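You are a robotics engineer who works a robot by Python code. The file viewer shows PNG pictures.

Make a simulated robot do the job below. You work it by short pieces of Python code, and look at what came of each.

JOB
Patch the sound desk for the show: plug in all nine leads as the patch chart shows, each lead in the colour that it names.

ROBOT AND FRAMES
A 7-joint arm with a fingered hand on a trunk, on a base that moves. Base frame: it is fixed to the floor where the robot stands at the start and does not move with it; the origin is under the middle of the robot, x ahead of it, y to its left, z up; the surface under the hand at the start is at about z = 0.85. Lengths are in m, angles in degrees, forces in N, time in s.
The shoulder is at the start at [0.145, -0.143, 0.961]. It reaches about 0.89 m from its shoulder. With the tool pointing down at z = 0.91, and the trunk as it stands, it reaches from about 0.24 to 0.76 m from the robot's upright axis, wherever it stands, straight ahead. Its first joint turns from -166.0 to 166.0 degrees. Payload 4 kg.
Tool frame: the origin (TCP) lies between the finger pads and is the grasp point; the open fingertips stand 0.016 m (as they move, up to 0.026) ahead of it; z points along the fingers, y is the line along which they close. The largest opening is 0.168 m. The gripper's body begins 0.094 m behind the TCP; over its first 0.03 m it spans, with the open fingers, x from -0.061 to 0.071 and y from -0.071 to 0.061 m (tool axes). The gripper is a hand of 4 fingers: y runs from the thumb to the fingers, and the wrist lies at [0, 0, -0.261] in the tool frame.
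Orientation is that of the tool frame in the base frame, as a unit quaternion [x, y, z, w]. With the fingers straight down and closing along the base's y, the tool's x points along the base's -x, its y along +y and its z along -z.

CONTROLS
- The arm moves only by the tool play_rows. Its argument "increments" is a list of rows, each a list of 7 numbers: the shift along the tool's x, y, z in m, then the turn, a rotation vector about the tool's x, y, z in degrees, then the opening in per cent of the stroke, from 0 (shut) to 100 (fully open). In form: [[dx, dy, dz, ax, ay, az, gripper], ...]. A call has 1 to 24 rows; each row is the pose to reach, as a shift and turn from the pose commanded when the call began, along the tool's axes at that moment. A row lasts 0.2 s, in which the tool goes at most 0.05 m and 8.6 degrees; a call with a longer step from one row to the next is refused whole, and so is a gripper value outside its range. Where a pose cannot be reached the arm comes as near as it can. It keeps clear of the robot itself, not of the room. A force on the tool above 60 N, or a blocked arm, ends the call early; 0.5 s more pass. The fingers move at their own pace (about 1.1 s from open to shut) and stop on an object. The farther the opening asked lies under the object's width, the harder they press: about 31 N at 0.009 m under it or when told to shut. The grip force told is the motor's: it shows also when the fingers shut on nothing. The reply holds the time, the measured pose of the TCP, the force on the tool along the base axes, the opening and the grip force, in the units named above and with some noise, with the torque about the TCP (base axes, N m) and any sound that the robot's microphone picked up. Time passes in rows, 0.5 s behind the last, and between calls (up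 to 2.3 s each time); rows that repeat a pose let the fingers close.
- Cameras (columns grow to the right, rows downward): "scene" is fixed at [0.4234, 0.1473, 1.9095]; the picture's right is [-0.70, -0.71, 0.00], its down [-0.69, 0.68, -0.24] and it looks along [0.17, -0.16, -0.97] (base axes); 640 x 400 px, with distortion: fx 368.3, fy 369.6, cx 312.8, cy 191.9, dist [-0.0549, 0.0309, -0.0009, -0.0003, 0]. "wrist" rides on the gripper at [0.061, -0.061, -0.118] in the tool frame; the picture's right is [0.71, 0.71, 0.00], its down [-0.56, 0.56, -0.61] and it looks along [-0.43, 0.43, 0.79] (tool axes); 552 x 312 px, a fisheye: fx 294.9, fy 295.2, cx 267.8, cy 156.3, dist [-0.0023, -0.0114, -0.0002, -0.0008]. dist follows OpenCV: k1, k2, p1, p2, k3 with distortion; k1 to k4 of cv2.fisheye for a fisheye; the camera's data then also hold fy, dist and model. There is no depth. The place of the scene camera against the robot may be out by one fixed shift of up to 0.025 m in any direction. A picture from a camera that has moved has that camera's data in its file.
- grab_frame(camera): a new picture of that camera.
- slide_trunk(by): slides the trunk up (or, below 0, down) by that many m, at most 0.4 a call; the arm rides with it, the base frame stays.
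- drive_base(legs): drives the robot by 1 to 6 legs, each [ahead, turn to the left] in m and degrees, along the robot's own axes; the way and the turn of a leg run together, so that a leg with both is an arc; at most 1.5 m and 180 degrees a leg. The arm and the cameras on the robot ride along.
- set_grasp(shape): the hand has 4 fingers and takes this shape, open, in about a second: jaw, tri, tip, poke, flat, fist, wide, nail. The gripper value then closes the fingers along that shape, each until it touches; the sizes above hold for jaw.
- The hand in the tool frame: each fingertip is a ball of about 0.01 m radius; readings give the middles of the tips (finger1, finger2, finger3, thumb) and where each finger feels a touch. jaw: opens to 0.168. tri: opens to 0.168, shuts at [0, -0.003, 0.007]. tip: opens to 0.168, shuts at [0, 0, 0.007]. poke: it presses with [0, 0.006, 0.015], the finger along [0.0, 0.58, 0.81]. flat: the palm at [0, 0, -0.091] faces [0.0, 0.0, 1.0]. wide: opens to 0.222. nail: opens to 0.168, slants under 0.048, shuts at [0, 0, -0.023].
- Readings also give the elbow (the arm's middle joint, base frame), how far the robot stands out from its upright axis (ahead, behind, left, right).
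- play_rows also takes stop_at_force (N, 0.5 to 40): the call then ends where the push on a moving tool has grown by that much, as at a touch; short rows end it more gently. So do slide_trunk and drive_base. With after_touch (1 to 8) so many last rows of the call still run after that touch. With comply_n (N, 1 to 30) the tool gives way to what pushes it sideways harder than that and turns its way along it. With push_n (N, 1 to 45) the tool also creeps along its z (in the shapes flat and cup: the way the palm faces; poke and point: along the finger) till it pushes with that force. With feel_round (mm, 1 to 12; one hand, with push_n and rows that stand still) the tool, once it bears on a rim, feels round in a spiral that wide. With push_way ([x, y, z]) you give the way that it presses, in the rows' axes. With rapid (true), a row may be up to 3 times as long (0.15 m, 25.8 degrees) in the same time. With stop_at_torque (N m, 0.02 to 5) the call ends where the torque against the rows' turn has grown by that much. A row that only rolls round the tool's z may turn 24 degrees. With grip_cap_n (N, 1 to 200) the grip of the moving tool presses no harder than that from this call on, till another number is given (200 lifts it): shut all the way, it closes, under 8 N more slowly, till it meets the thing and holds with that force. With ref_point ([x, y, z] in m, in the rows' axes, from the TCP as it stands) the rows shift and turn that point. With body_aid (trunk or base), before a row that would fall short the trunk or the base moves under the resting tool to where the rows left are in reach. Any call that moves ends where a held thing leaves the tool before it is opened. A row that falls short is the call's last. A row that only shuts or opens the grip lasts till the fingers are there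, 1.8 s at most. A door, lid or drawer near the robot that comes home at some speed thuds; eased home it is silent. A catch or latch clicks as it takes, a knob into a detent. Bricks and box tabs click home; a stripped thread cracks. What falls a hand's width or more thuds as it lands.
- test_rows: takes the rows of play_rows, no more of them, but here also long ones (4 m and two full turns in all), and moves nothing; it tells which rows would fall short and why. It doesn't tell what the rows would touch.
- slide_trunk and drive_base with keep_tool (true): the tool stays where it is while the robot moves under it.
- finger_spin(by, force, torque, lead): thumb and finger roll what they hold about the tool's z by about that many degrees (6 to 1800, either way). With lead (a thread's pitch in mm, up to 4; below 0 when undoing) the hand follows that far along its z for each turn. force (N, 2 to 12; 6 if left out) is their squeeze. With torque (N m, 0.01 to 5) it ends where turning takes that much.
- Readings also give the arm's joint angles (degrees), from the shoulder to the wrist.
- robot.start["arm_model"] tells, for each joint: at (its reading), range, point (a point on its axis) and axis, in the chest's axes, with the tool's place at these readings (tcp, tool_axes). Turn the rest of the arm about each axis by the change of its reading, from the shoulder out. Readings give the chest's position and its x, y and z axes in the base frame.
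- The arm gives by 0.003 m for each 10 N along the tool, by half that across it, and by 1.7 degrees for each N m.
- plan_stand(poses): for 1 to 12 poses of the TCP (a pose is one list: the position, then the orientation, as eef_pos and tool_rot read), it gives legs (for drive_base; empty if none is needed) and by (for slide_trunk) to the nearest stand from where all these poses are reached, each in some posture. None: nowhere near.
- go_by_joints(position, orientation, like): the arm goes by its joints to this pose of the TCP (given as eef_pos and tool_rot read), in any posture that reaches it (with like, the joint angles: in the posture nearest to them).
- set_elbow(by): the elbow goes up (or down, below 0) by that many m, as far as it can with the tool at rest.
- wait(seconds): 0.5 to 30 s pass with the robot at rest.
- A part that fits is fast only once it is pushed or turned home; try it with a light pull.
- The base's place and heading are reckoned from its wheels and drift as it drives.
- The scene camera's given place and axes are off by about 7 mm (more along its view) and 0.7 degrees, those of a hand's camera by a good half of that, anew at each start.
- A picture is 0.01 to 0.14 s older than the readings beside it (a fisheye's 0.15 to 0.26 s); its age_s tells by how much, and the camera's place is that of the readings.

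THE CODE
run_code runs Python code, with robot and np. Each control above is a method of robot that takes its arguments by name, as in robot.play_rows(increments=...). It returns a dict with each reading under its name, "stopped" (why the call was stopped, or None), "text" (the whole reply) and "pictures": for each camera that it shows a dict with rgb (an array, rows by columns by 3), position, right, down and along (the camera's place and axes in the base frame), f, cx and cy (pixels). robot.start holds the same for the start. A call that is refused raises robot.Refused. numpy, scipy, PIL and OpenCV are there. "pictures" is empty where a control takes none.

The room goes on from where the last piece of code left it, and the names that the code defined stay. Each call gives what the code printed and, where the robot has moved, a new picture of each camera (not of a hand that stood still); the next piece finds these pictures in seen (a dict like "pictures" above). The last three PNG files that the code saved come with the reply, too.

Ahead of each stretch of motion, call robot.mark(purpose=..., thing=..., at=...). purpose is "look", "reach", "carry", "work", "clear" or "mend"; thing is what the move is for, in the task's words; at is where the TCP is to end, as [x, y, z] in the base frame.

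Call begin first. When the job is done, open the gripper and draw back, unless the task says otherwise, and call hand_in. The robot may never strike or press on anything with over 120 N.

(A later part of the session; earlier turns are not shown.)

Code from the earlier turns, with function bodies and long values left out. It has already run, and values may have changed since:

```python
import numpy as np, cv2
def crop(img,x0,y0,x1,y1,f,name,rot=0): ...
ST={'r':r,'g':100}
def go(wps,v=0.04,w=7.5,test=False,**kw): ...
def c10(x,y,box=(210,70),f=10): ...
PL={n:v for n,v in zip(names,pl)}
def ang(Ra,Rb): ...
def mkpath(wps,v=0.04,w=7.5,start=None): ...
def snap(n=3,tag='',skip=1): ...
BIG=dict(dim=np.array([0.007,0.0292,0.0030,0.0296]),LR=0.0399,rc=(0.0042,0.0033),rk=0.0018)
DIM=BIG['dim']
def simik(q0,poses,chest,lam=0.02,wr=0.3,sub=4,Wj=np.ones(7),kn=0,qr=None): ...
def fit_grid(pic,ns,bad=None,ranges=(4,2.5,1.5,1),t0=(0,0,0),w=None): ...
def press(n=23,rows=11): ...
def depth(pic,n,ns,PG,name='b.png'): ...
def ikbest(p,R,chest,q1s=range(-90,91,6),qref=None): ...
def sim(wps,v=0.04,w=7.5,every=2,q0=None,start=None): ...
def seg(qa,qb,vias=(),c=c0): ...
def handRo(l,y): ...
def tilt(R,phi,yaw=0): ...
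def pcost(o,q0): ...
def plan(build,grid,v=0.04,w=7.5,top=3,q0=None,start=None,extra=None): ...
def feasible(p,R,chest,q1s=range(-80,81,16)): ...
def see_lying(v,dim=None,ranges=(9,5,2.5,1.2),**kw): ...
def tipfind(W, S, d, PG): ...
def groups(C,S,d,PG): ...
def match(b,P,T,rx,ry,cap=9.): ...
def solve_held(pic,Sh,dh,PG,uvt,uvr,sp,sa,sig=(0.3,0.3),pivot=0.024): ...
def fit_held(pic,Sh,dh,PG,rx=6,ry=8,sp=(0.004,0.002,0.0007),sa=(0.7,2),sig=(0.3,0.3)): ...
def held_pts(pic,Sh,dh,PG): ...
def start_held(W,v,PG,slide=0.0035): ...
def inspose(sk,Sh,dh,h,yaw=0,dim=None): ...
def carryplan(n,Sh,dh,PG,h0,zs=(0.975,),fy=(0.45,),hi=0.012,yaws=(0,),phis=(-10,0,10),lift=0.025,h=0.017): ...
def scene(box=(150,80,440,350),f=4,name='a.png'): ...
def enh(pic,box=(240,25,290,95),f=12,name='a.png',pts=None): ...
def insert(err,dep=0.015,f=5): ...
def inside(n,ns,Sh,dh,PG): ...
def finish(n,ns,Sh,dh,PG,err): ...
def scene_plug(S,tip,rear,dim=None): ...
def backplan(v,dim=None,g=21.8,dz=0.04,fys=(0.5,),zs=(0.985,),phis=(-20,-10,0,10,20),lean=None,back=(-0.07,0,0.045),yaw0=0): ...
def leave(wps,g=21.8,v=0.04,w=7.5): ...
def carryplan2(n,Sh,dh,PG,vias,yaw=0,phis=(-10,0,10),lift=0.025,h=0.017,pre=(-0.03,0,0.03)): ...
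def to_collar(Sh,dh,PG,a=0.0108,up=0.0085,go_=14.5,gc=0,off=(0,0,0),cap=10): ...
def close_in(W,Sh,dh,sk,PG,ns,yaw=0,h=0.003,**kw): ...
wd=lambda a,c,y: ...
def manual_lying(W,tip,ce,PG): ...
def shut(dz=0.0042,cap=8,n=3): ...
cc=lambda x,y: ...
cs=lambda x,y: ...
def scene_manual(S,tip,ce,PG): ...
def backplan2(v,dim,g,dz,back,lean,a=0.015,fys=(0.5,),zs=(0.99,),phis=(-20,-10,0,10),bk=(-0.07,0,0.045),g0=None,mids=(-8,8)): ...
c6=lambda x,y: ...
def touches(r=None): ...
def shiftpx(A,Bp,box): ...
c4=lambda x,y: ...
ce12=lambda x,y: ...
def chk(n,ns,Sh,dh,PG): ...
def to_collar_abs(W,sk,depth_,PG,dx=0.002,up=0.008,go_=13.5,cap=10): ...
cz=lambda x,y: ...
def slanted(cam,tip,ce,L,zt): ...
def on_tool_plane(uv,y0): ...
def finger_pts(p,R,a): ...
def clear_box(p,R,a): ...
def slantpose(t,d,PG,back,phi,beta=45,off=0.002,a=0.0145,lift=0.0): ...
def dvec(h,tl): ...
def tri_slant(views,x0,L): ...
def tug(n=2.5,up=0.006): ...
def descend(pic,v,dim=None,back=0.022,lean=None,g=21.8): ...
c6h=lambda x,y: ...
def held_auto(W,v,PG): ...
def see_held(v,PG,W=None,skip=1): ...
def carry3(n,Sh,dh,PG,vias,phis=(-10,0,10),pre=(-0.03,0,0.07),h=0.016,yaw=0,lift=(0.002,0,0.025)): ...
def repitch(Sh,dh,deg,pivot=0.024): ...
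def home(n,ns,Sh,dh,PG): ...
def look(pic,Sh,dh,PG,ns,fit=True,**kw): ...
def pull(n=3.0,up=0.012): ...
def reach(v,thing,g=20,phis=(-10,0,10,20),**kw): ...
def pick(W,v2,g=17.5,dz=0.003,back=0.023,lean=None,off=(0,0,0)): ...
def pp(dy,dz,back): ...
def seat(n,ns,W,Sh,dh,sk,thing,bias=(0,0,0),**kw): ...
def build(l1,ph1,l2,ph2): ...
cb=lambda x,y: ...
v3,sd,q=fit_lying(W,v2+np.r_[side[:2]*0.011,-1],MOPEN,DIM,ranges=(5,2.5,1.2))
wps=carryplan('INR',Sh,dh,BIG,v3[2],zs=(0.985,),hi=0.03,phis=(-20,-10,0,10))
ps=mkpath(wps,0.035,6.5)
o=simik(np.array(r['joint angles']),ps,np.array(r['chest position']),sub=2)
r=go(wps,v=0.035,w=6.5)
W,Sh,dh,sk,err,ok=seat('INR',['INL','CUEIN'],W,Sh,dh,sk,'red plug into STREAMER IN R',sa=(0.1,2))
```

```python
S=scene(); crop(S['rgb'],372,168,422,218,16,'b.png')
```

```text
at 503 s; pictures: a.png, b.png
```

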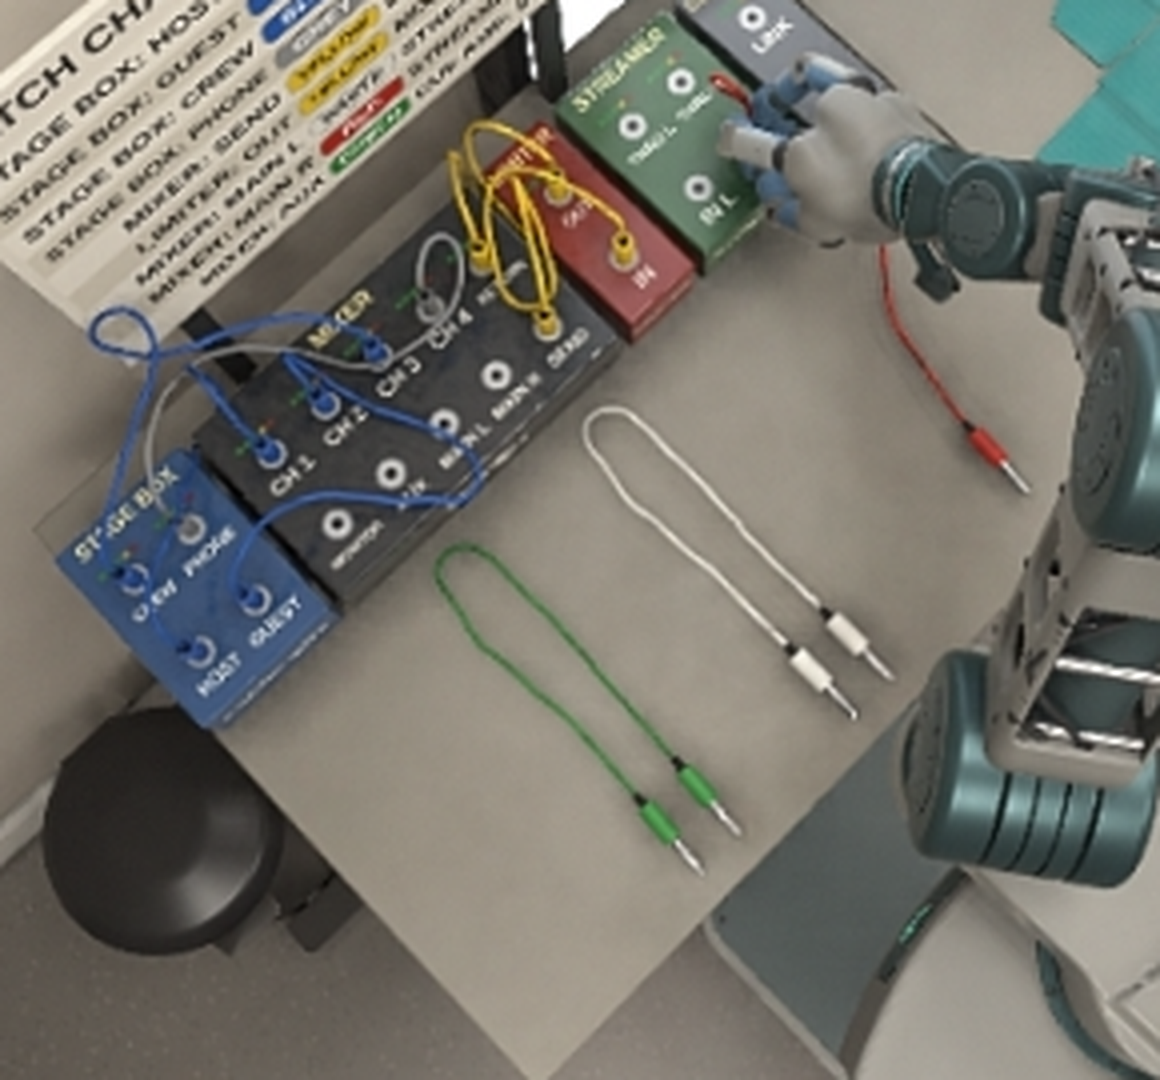

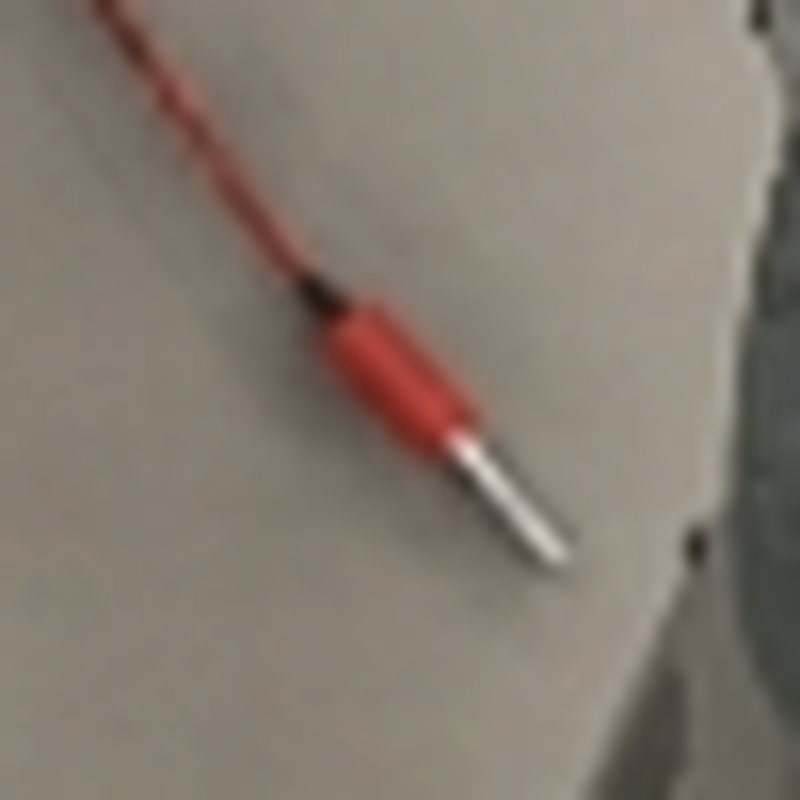

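```python
crop(S['rgb'],335,222,385,272,16,'b.png')
vW2=scene_manual(S,c4(893,680),c4(823,611),BIG); vW1=scene_manual(S,c4(857,719),c4(789,647),BIG)
wps,o=backplan2(PL['W2'],DIM,17.5,0.04,0.022,45,g0=17.5,zs=(0.985,),phis=(-20,-10,0,10,20),mids=(8,-8))
print(o.round(0))
```

```text
scene manual [ 0.3914 -0.0169  0.2581] len 0.0684
   scene manual [ 0.3905  0.0196 -1.5624] len 0.0685
   cost 208 (0.985, 0.5, 10, 8) rows 16 end [-21.  29.  25. 125.  22.  74. -73.   0.] max|q5| 37.0 min q4 120.0 max q6 75.0 err 0.0
   cost 213 (0.985, 0.5, 10, -8) rows 16 end [-21.  30.  25. 124.  23.  74. -73.   0.] max|q5| 37.0 min q4 124.0 max q6 74.0 err 0.0
   cost 213 (0.985, 0.5, 0, 8) rows 16 end [-25.  34.  26. 123.  26.  74. -77.   0.] max|q5| 37.0 min q4 121.0 max q6 74.0 err 0.0
[[ -2.  57.  19. 129. -36.   0. -89.   0.]
 [ -1.  58.  14. 131. -36.   6. -88.   0.]
 [  0.  61.   5. 133. -37.  15. -88.   0.]
 [  1.  62.   2. 133. -35.  23. -87.   0.]
 [  0.  60.   0. 130. -32.  32. -84.   0.]
 [ -1.  58.  -1. 127. -28.  41. -82.   0.]
 [ -3.  56.  -1. 125. -24.  49. -79.   0.]
 [ -5.  54.  -1. 123. -19.  56. -78.   0.]
 [ -7.  51.   1. 121. -14.  63. -77.   0.]
 [ -8.  48.   2. 120.  -9.  69. -77.   0.]
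 [-10.  44.   3. 120.   1.  73. -79.   0.]
 [-12.  38.   6. 121.  11.  75. -81.   0.]
 [-14.  34.   9. 123.  18.  75. -81.   0.]
 [-16.  31.  15. 124.  21.  75. -79.   0.]
 [-19.  30.  21. 125.  22.  74. -75.   0.]
 [-21.  29.  25. 125.  22.  74. -73.   0.]]
at 503 s; pictures: b.png
```

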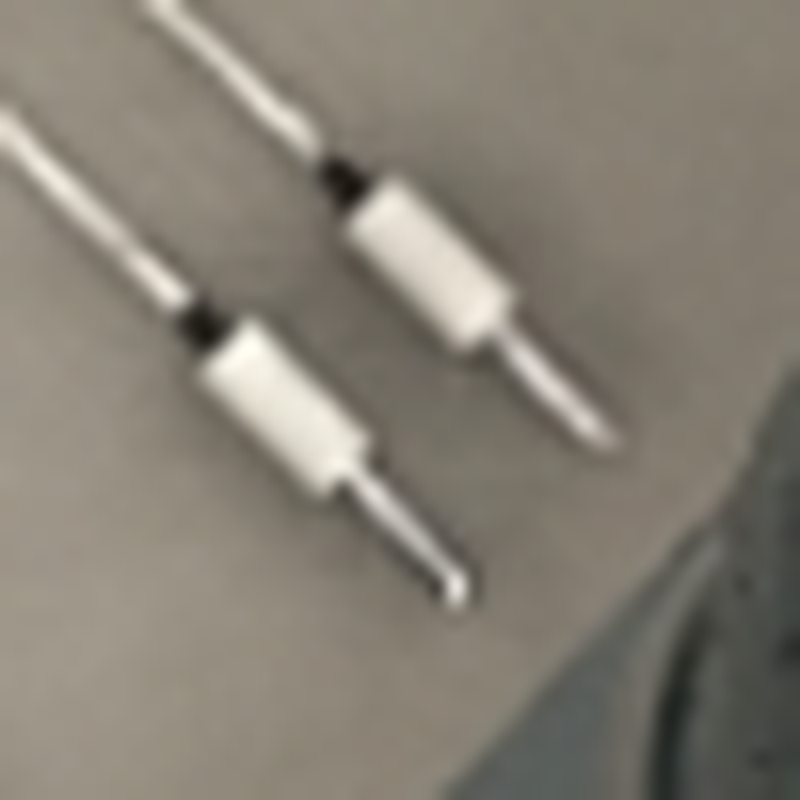

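```python
W,v2=reach((PL['W2']+vW2)/2,'white lead, first plug',g=17.5,phis=(10,))
```

```text
cost 208 (0.985, 0.5, 10, 8) rows 16 end [-21.  29.  25. 125.  23.  74. -73.   0.] max|q5| 37.0 min q4 120.0 max q6 75.0 err 0.0
t 507.4 stop: None | p [0.4064, -0.0187, 0.9132] F [-0.9, -0.5, 0.5] T [0.01, -0.01, -0.01] gap 0.0299 gf 0.0 q [-19.5, 27.8, 24.3, 126.0, 21.5, 73.1, -71.5] chest z 1.0997
    joints allow a turn about the tool's z of: [310.0, -210.0]
   plug [ 0.392  -0.0192  0.608 ] was [ 0.3924 -0.0171  0.0248] (32, 0.17)
at 507 s; pictures: scene, wrist, b.png
```

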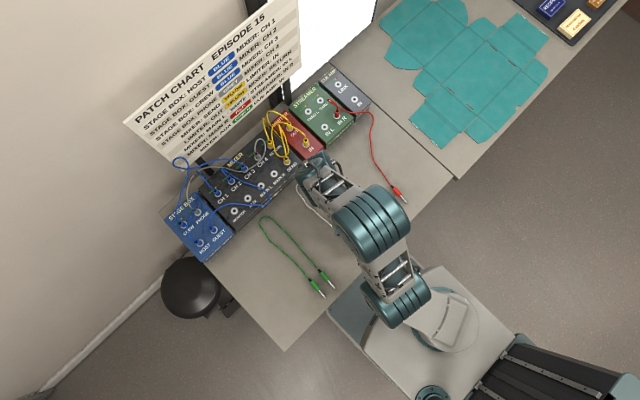

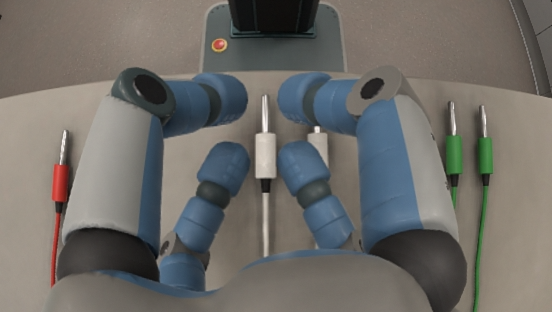

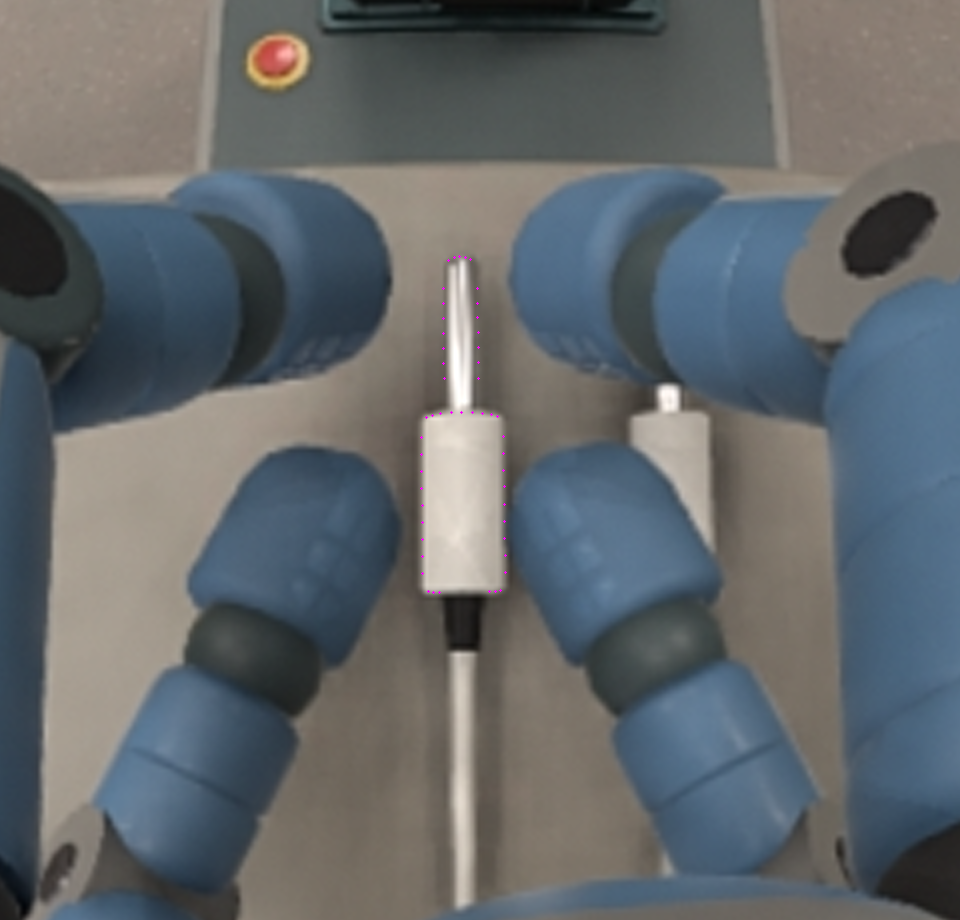

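```python
W,Sh,dh=pick(W,v2,g=17.5,dz=0.003)
```

```text
t 510.3 stop: stopped in row 11: the force on the tool changed by as much as was asked; the commanded pose now lies on the row's line, as far along as the tool got | p [0.4119, -0.0176, 0.8775] F [0.8, -0.4, 0.7] T [0.02, -0.04, 0.0] gap 0.0291 gf 0.0 q [-19.9, 28.5, 31.6, 124.2, 18.4, 67.7, -68.4] chest z 1.0997
    touch: [-, [-0.0054, 0.0242, 0.0192], -, -]
    joints allow a turn about the tool's z of: [310.0, -210.0]
    stopped in row 11: the force on the tool changed by as much as was asked; the commanded pose now lies on the row's line, as far along as the tool got
   tips uwz [[17.0, 18.0, 6.9], [-16.9, 17.6, 7.0], [-16.7, -17.0, 6.5], [17.3, -16.1, 6.3]] ball h [34.9 10.9 11.6 35.8] a_eff 17.3 
   touch offsets [(1, [-5.7, -4.5, -11.5], 'theta', 58)]
t 511.6 stop: None | p [0.4111, -0.0179, 0.8748] F [-0.5, -0.6, 3.7] T [-0.02, 0.02, -0.02] gap 0.0078 gf 2.0 q [-19.9, 28.6, 32.1, 124.1, 18.2, 67.4, -68.2] chest z 1.0997
    mean force: [0.13, -0.51, 4.39]
    touch: [-, [-0.0067, 0.0178, 0.0124], [-0.0194, 0.0059, 0.0116], -]
    joints allow a turn about the tool's z of: [310.0, -210.0]
t 512.7 stop: None | p [0.4136, -0.0182, 0.8749] F [-0.6, 0.0, 0.1] T [-0.01, -0.01, 0.02] gap 0.0095 gf 8.1 q [-19.9, 28.6, 32.2, 124.1, 18.1, 67.2, -68.2] chest z 1.0997
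    mean force: [-0.21, -0.25, 0.83]
    touch: [-, [-0.0058, 0.015, 0.0061], [-0.0152, 0.0059, 0.0066], -]
   tips uwz [[6.5, 7.1, 6.6], [-13.1, 12.5, 5.0], [-13.7, -12.7, 5.3], [6.6, -6.8, 6.2]]
   tips uwz [[6.5, 7.1, 6.6], [-13.1, 12.5, 5.0], [-13.7, -12.7, 5.3], [6.6, -6.8, 6.2]] ball h [25.2 12.5 12.  25.7] a_eff 12.6 
   touch offsets [(1, [0.4, -6.0, -1.9], 'theta', 17), (2, [-0.1, 6.1, -1.8], 'theta', 16)]
   slide 0.0
   tip px [261.9  64. ] [-0.6  0. ] 0.83 rear px [262.3 183.7] [-0.8  0.4] 0.65
   held: moved [-0.2 -0.4 -0.2] pitch,yaw [0.2 0.1] res [ 0.   0.2  0.  -0.1] tip uwz [23.1 -0.9 46.2] beta 45.3
at 514 s; pictures: scene, wrist, a.png
```

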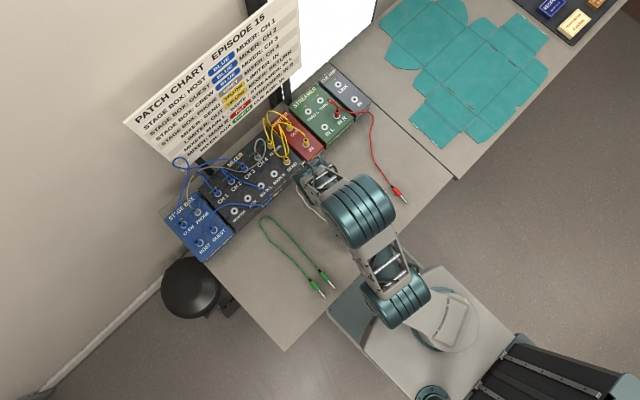

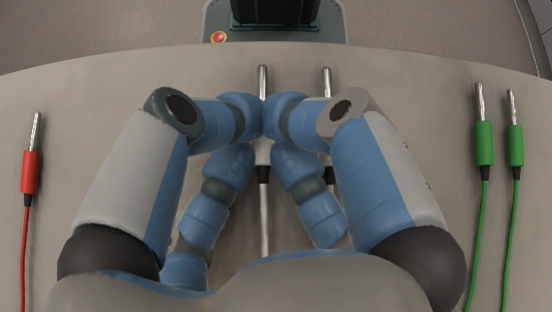

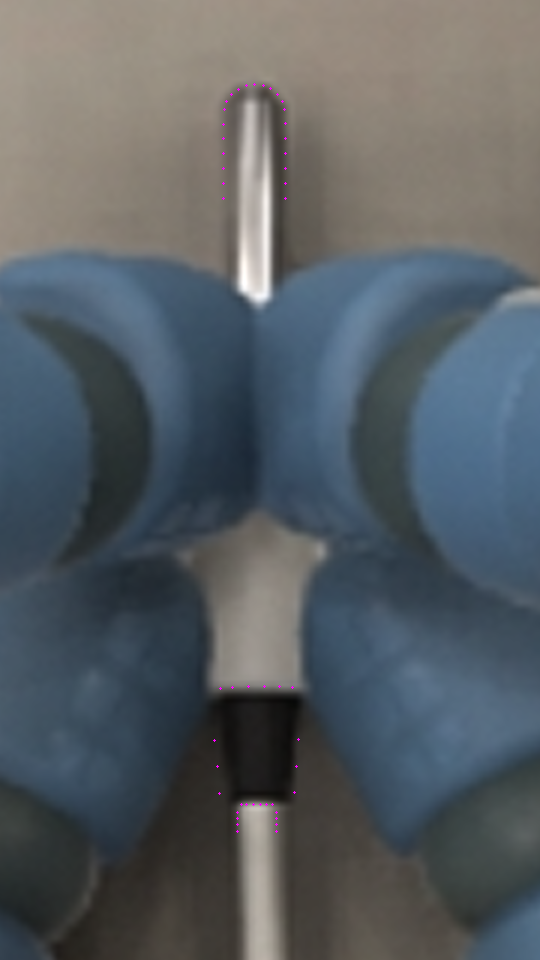

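```python
Sh,dh=solve_held(W,Sh,dh,BIG,c6h(254,85),c6h(260,802),(0.002,0.002,0.0003),(0.3,2))
wps=carryplan('INL',Sh,dh,BIG,v2[2],zs=(0.985,),fy=(0.6,),hi=0.03,phis=(-20,-10,0,10))
r=ST['r']; ps=mkpath(wps,0.035,6.5); o=simik(np.array(r['joint angles']),ps,np.array(r['chest position']),sub=2); print(o.round(0))
print(np.array([p+R@(Sh+dh*0.0296) for p,R,g in ps]).round(3))
```

```text
held: moved [0.2 0.2 0. ] pitch,yaw [-0.  -0.3] res [ 0.  -0.1 -0.   0.1] tip uwz [23.2 -1.  46.4] beta 45.2
   cost 224 (0.985, 0.6, 0, 0) rows 19 end [ -1.  48.   8. 136. -32.   2. -81.   0.] max|q5| 32.0 min q4 123.0 max q6 71.0 err 0.0
   cost 226 (0.985, 0.6, -10, 0) rows 19 end [  4.  40.   6. 138. -30.   0. -80.   0.] max|q5| 30.0 min q4 124.0 max q6 71.0 err 0.0
[[-20.  28.  31. 124.  19.  69. -69.   0.]
 [-19.  28.  29. 124.  20.  71. -70.   0.]
 [-20.  28.  25. 126.  20.  71. -70.   0.]
 [-19.  30.  17. 128.  20.  70. -72.   0.]
 [-18.  31.  11. 128.  20.  69. -75.   0.]
 [-16.  32.   6. 127.  19.  69. -77.   0.]
 [-14.  33.   3. 124.  16.  68. -78.   0.]
 [-13.  36.   1. 123.  11.  66. -78.   0.]
 [-11.  38.  -1. 123.   5.  63. -77.   0.]
 [-10.  41.  -3. 124.  -1.  58. -75.   0.]
 [ -9.  43.  -4. 125.  -7.  53. -73.   0.]
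 [ -7.  45.  -5. 127. -12.  47. -73.   0.]
 [ -6.  46.  -6. 128. -17.  41. -73.   0.]
 [ -4.  47.  -6. 131. -21.  33. -73.   0.]
 [ -3.  49.  -5. 133. -25.  25. -75.   0.]
 [ -1.  50.  -3. 136. -29.  17. -77.   0.]
 [ -1.  49.   0. 135. -30.  12. -78.   0.]
 [ -1.  48.   6. 136. -31.   5. -80.   0.]
 [ -1.  48.   8. 136. -32.   2. -81.   0.]]
[[ 0.365 -0.02   0.865]
 [ 0.366 -0.02   0.876]
 [ 0.368 -0.02   0.886]
 [ 0.38  -0.028  0.896]
 [ 0.4   -0.042  0.907]
 [ 0.424 -0.059  0.919]
 [ 0.451 -0.078  0.93 ]
 [ 0.478 -0.095  0.937]
 [ 0.502 -0.107  0.941]
 [ 0.525 -0.116  0.942]
 [ 0.549 -0.125  0.943]
 [ 0.573 -0.134  0.944]
 [ 0.597 -0.141  0.945]
 [ 0.62  -0.148  0.947]
 [ 0.643 -0.154  0.948]
 [ 0.665 -0.158  0.949]
 [ 0.683 -0.162  0.943]
 [ 0.699 -0.164  0.928]
 [ 0.706 -0.165  0.921]]
at 514 s; pictures: none, as the robot has not moved
```

```python
robot.mark(purpose='carry',thing='white lead, first plug to STREAMER IN L',at=[float(x) for x in wps[-1][0]])
r=go(wps,v=0.035,w=6.5); touches()
W=snap(1,'over')
Sh,dh,sk,err=look(W,Sh,dh,BIG,['INL','CUEIN','THRUR'])
```

```text
t 518.8 stop: None | p [0.6893, -0.1636, 0.9689] F [0.5, -0.1, -0.4] T [-0.03, 0.01, -0.01] gap 0.0095 gf 7.5 q [1.8, 44.8, 7.8, 136.9, -31.4, 0.8, -81.0] chest z 1.0997
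    touch: [-, [-0.0055, 0.014, 0.0071], [-0.0148, 0.0058, 0.0069], -]
    joints allow a turn about the tool's z of: [250.0, -90.0]
   tips uwz [[6.5, 7.1, 6.6], [-13.1, 12.5, 5.0], [-13.7, -12.7, 5.3], [6.6, -6.8, 6.2]] ball h [110.1 125.2 125.2 110.2] a_eff 12.6 
   touch offsets [(1, [2.0, -6.5, -1.0], 'theta', 9), (2, [1.7, 6.4, -0.5], 'theta', 4)]
   tip px [259.5  63.1] [-2.4 -0.6] 0.8 rear px [263.7 182.7] [ 0.8 -0.6] 0.58
   held: moved [ 0.3  0.  -0. ] pitch,yaw [ 0.1 -1.5] res [ 0.1  0.3 -0.1 -0.2] tip uwz [23.5 -2.4 46.5] beta 45.3
   grid [ 1.5 -1.2  0.1] sd [0.28 0.05 0.16] [-0.22 -0.07 -0.35] (72, 0.11) | tip-socket mm [-3.4 -1.7 14.5] axis [-0.002 -0.022 -1.   ]
at 520 s; pictures: scene, wrist, b.png
```

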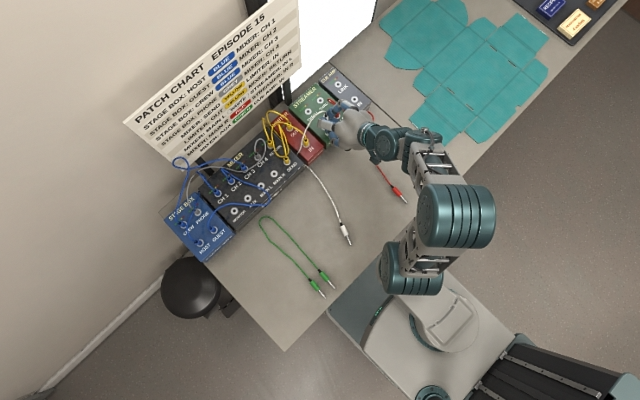

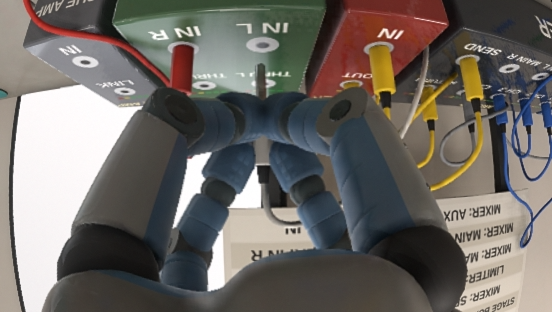

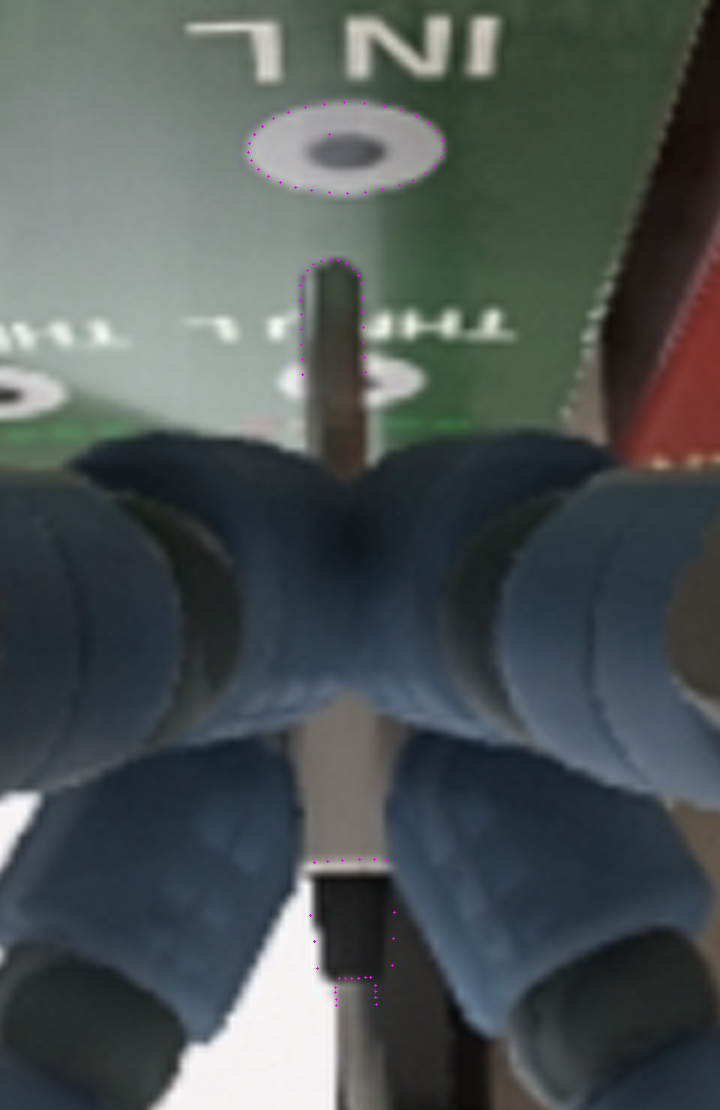

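```python
W,Sh,dh,sk,err,ok=seat('INL',['CUEIN'],W,Sh,dh,sk,'white plug into STREAMER IN L',sa=(0.1,2)); print(ok)
```

```text
t 521.5 stop: None | p [0.6932, -0.1644, 0.9566] F [0.2, 0.1, 0.5] T [0.01, 0.02, 0.02] gap 0.0095 gf 7.6 q [2.2, 44.2, 10.7, 136.2, -32.0, -0.6, -81.3] chest z 1.0997
    touch: [-, [-0.0063, 0.0144, 0.0073], [-0.0149, 0.0056, 0.0066], -]
    joints allow a turn about the tool's z of: [250.0, -90.0]
   tip px [259.3  63.4] [-0.2  0.2] 0.8 rear px [263.7 182.6] [0. 0.] 0.68
   held: moved [-0. -0.  0.] pitch,yaw [-0.  -0.1] res [-0.  -0.3  0.   0.3] tip uwz [23.5 -2.5 46.5] beta 45.3
   grid [ 0.9 -1.3  0.1] sd [0.5  0.05 0.25] [0.03 0.   0.02] (49, 0.06) | tip-socket mm [ 0.6 -0.2  2.9] axis [-0.002 -0.001 -1.   ]
t 526.0 stop: stopped in row 5: the force on the tool changed by as much as was asked; the commanded pose now lies on the row's line, as far along as the tool got | p [0.6919, -0.1641, 0.9431] F [-1.5, -0.8, -0.2] T [-0.02, 0.0, 0.0] gap 0.0095 gf 8.1 q [2.5, 44.0, 13.4, 137.2, -32.2, -4.0, -83.5] chest z 1.0997
    touch: [-, [-0.006, 0.0135, 0.0075], [-0.0156, 0.006, 0.007], -]
    joints allow a turn about the tool's z of: [250.0, -100.0]
    stopped in row 5: the force on the tool changed by as much as was asked; the commanded pose now lies on the row's line, as far along as the tool got
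   tip-socket [  0.5  -0.3 -11. ] (32, 0.05) collar shift px [-1.2  0.2] 0.66
   to collar [ 4.  -0.6 15.1]
t 529.8 stop: None | p [0.6949, -0.1648, 0.9587] F [-0.6, 0.1, 1.1] T [-0.05, 0.0, 0.02] gap 0.0042 gf 7.0 q [2.2, 43.8, 10.9, 135.8, -31.8, -0.9, -81.0] chest z 1.0997
    touch: [[0.0041, 0.0005, 0.0105], [-0.0032, 0.0108, 0.0071], [-0.0082, 0.0011, 0.0092], [-0.0006, -0.0038, 0.0116]]
    joints allow a turn about the tool's z of: [250.0, -100.0]
   tips uwz [[7.6, 6.9, 5.5], [-10.4, 11.4, 7.1], [-10.0, -10.1, 7.9], [7.1, -7.4, 6.4]]
t 532.2 stop: None | p [0.6958, -0.164, 0.9366] F [-1.4, -1.1, 21.8] T [-0.03, -0.22, -0.03] gap 0.0062 gf 4.8 q [2.5, 43.6, 15.6, 137.1, -32.3, -6.8, -84.0] chest z 1.1016
    mean force: [-1.19, -0.99, 10.86]
    touch: [[0.0037, -0.0011, 0.0081], [-0.0026, 0.01, 0.0107], [-0.0085, -0.0002, 0.0098], [0.0004, -0.0037, 0.0089]]
    joints allow a turn about the tool's z of: [250.0, -90.0]
    heard: snap
   tips uwz [[6.7, 5.9, 4.5], [-10.4, 11.4, 7.1], [-11.2, -10.2, 6.7], [5.3, -6.4, 4.3]]
t 533.7 stop: None | p [0.6958, -0.1633, 0.9402] F [-2.4, -1.5, -1.1] T [0.02, 0.14, 0.01] gap 0.0052 gf 7.2 q [2.2, 43.2, 14.0, 136.3, -31.1, -3.9, -81.9] chest z 1.1015
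    mean force: [-0.36, -0.14, 0.11]
    touch: [[0.0041, 0.0, 0.0075], [-0.0039, 0.0099, 0.0077], [-0.008, 0.0026, 0.0091], [0.0004, -0.0044, 0.0083]]
    joints allow a turn about the tool's z of: [250.0, -100.0]
   balls rel socket mm [[-13.5, 5.5, 27.2], [-0.1, 9.7, 37.7], [-0.0, -11.4, 36.1], [-12.6, -6.7, 25.8]] (32, 0.07)
True
at 534 s; pictures: scene, wrist, c.png, a.png, b.png
```

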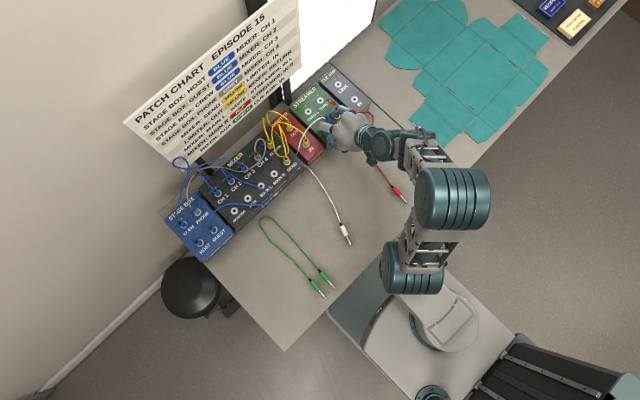

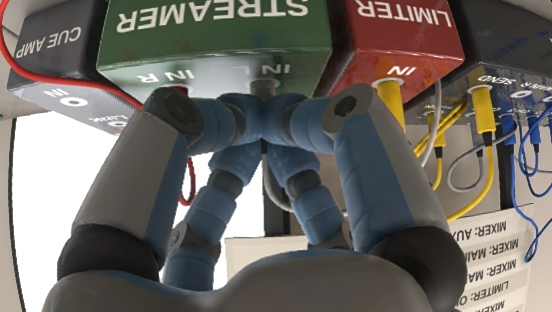

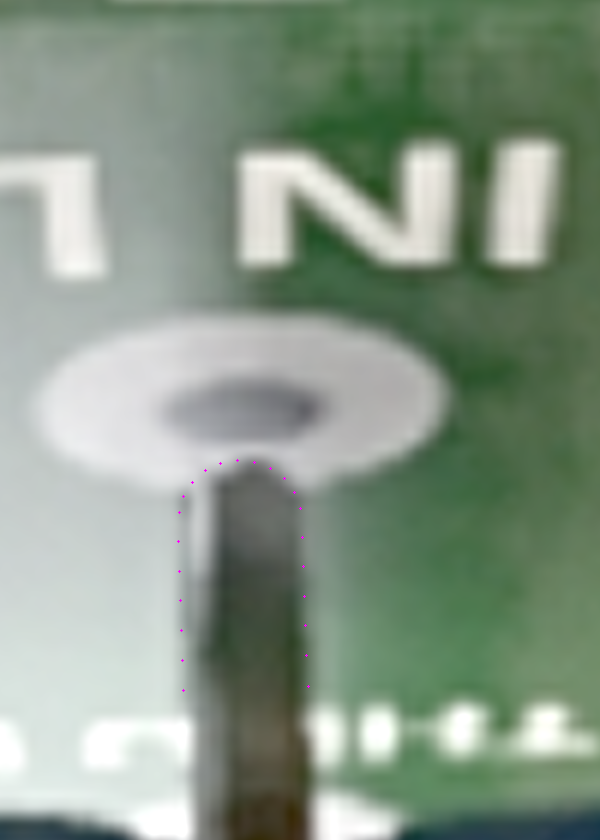

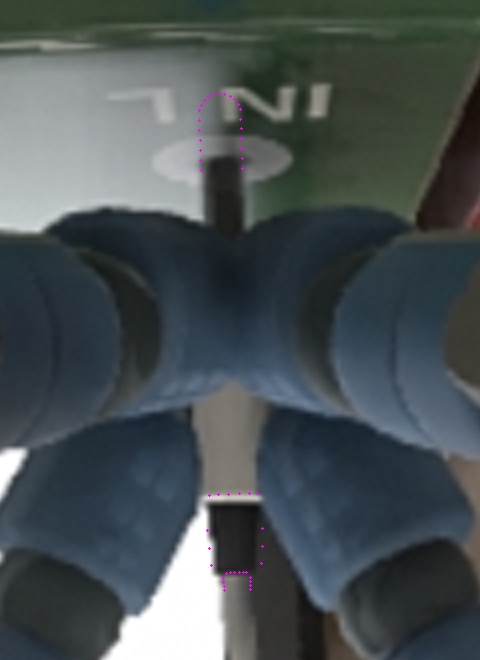

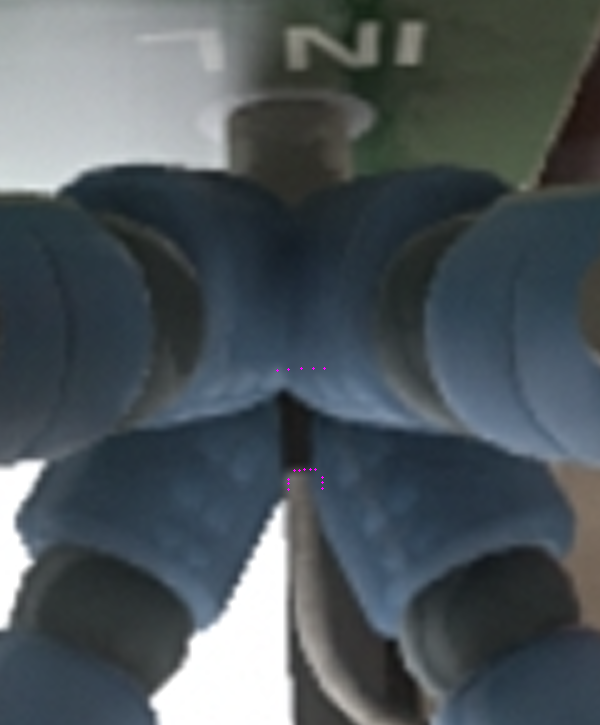

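```python
S=scene(); crop(S['rgb'],372,168,422,218,16,'b.png')
```

```text
at 534 s; pictures: a.png, b.png
```

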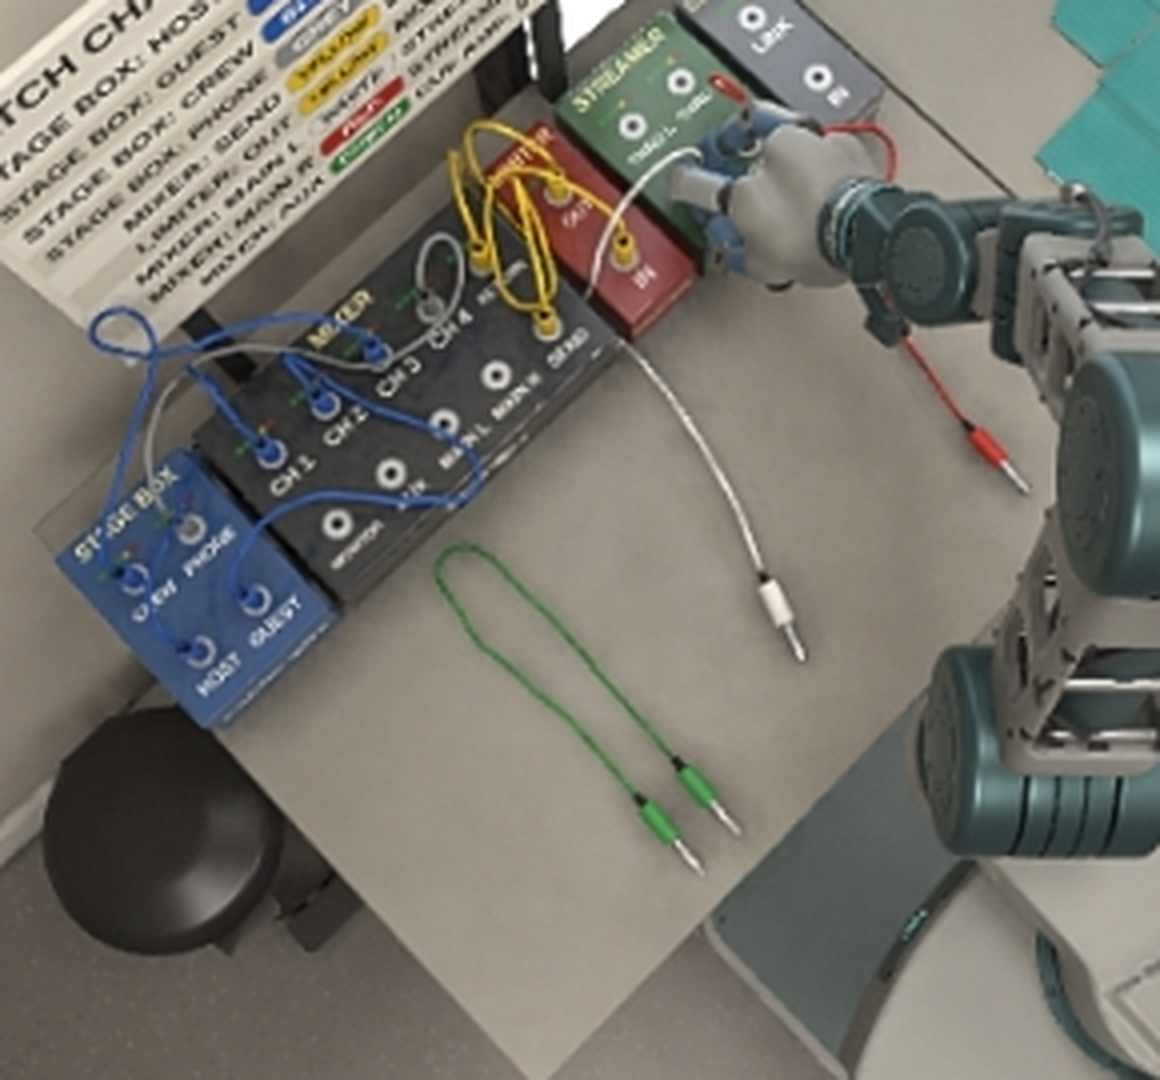

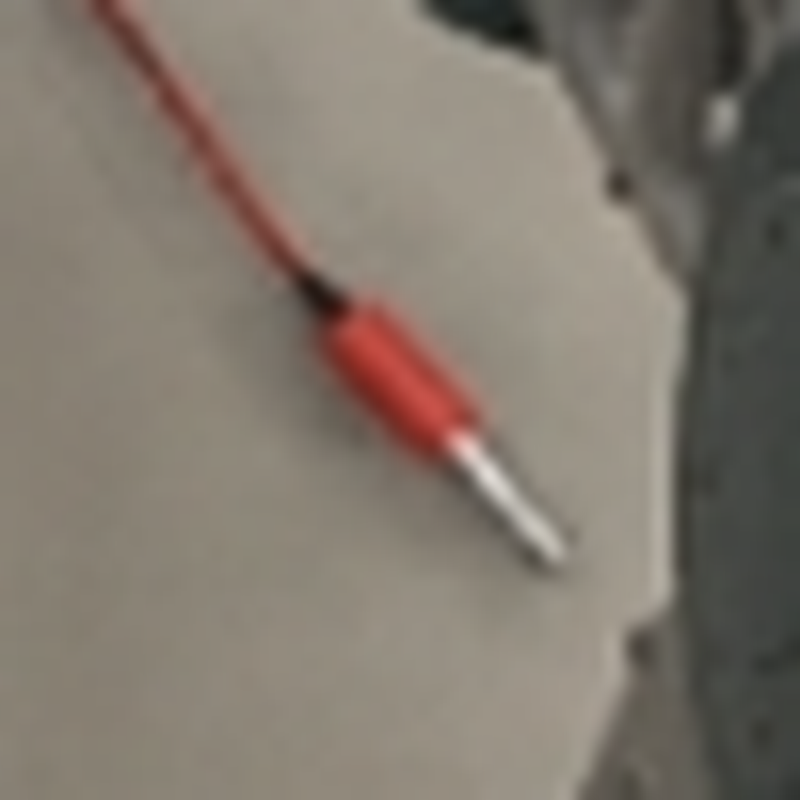

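```python
cb=lambda x,y:c10(x,y,(372,168),16)
v=scene_manual(S,cb(568,568),cb(303,277),BIG)
W,v2=reach(v,'red lead, second plug',g=18.5,phis=(-20,-10,0,10))
```

```text
scene manual [ 0.4146 -0.1866 -4.2918] len 0.0708
   cost 287 (0.985, 0.5, 0, 8) rows 16 end [   9.   12.   35.  110.   46.   74. -101.    0.] max|q5| 46.0 min q4 110.0 max q6 74.0 err 0.0
   cost 288 (0.985, 0.5, 10, 8) rows 16 end [ 14.   4.  34. 111.  42.  75. -96.   0.] max|q5| 42.0 min q4 111.0 max q6 77.0 err 0.0
   cost 295 (0.985, 0.5, -10, 8) rows 16 end [   5.   17.   37.  108.   49.   74. -105.    0.] max|q5| 49.0 min q4 108.0 max q6 74.0 err 0.0
t 538.2 stop: None | p [0.4314, -0.1913, 0.915] F [0.0, 1.4, -0.7] T [-0.01, 0.03, -0.02] gap 0.0321 gf 0.0 q [5.4, 16.4, 35.9, 108.4, 49.0, 73.5, -105.4] chest z 1.101
    joints allow a turn about the tool's z of: [310.0, -110.0]
   plug [ 0.4127 -0.1894 -3.182 ] was [ 0.4146 -0.1866 -4.2918] (30, 0.15)
at 538 s; pictures: scene, wrist, b.png
```

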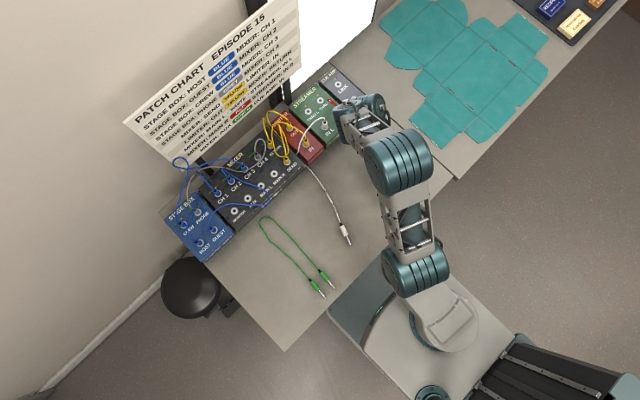

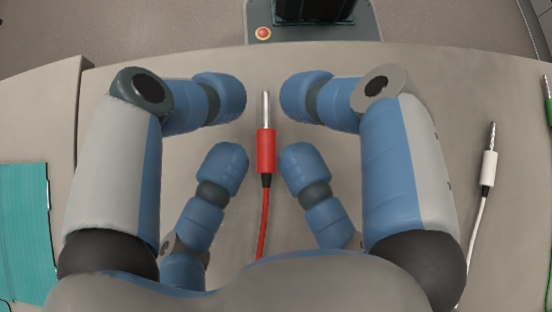

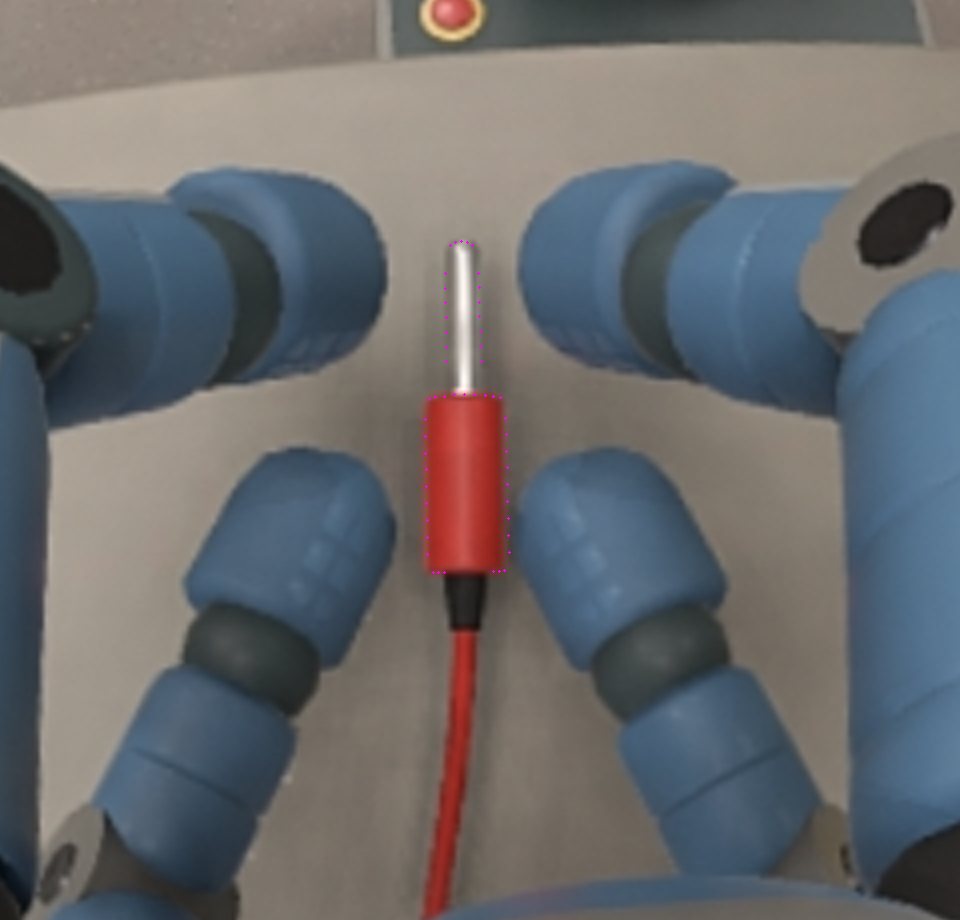

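```python
W,Sh,dh=pick(W,v2,g=18.5,dz=0.003)
```

```text
t 540.9 stop: stopped in row 11: the force on the tool changed by as much as was asked; the commanded pose now lies on the row's line, as far along as the tool got | p [0.4314, -0.188, 0.8785] F [1.1, 0.8, 0.0] T [-0.01, 0.02, -0.02] gap 0.0316 gf 0.0 q [2.8, 20.3, 40.8, 108.4, 41.7, 68.6, -99.1] chest z 1.1009
    touch: [-, [-0.0066, 0.0248, 0.0182], -, -]
    joints allow a turn about the tool's z of: [320.0, -110.0]
    stopped in row 11: the force on the tool changed by as much as was asked; the commanded pose now lies on the row's line, as far along as the tool got
   tips uwz [[18.0, 17.0, 6.5], [-17.7, 17.5, 7.5], [-17.5, -18.0, 7.1], [17.5, -17.8, 6.4]] ball h [37.  11.1 11.6 36.8] a_eff 17.8 
   touch offsets [(1, [-4.6, -4.4, -10.7], 'theta', 59)]
t 542.1 stop: None | p [0.4321, -0.1877, 0.8752] F [0.3, 1.0, 4.4] T [0.02, -0.04, -0.01] gap 0.0091 gf 0.0 q [2.8, 20.4, 41.2, 108.3, 41.3, 68.4, -98.8] chest z 1.101
    mean force: [0.5, 0.54, 3.05]
    touch: [-, [-0.0058, 0.0184, 0.0129], [-0.0184, 0.005, 0.0131], -]
    joints allow a turn about the tool's z of: [320.0, -110.0]
t 543.3 stop: None | p [0.431, -0.1884, 0.8754] F [0.0, 0.6, -0.9] T [-0.01, -0.03, 0.03] gap 0.0053 gf 8.0 q [2.8, 20.5, 41.3, 108.3, 41.2, 68.2, -98.7] chest z 1.1009
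    mean force: [0.14, 0.12, 1.16]
    touch: [-, [-0.0055, 0.0137, 0.0074], [-0.0146, 0.006, 0.0076], -]
   tips uwz [[7.8, 7.4, 7.1], [-12.3, 12.7, 6.0], [-12.8, -13.4, 6.0], [4.9, -4.9, 6.5]]
   tips uwz [[7.8, 7.4, 7.1], [-12.3, 12.7, 6.0], [-12.8, -13.4, 6.0], [4.9, -4.9, 6.5]] ball h [26.3 12.9 12.6 24.7] a_eff 13.0 
   touch offsets [(1, [-0.5, -6.9, -1.9], 'theta', 15), (2, [0.5, 7.3, -2.4], 'theta', 18)]
   slide 0.0
   tip px [262.5  66.4] [-0.4 -0.6] 0.67 rear px [262.5 187.6] [-0.6  2.4] 0.73
   held: moved [-1.1 -0.3 -1.6] pitch,yaw [1.4 0.1] res [ 0.   1.4  0.  -1.2] tip uwz [21.9 -0.6 44.6] beta 46.7
at 543 s; pictures: scene, wrist, a.png
```

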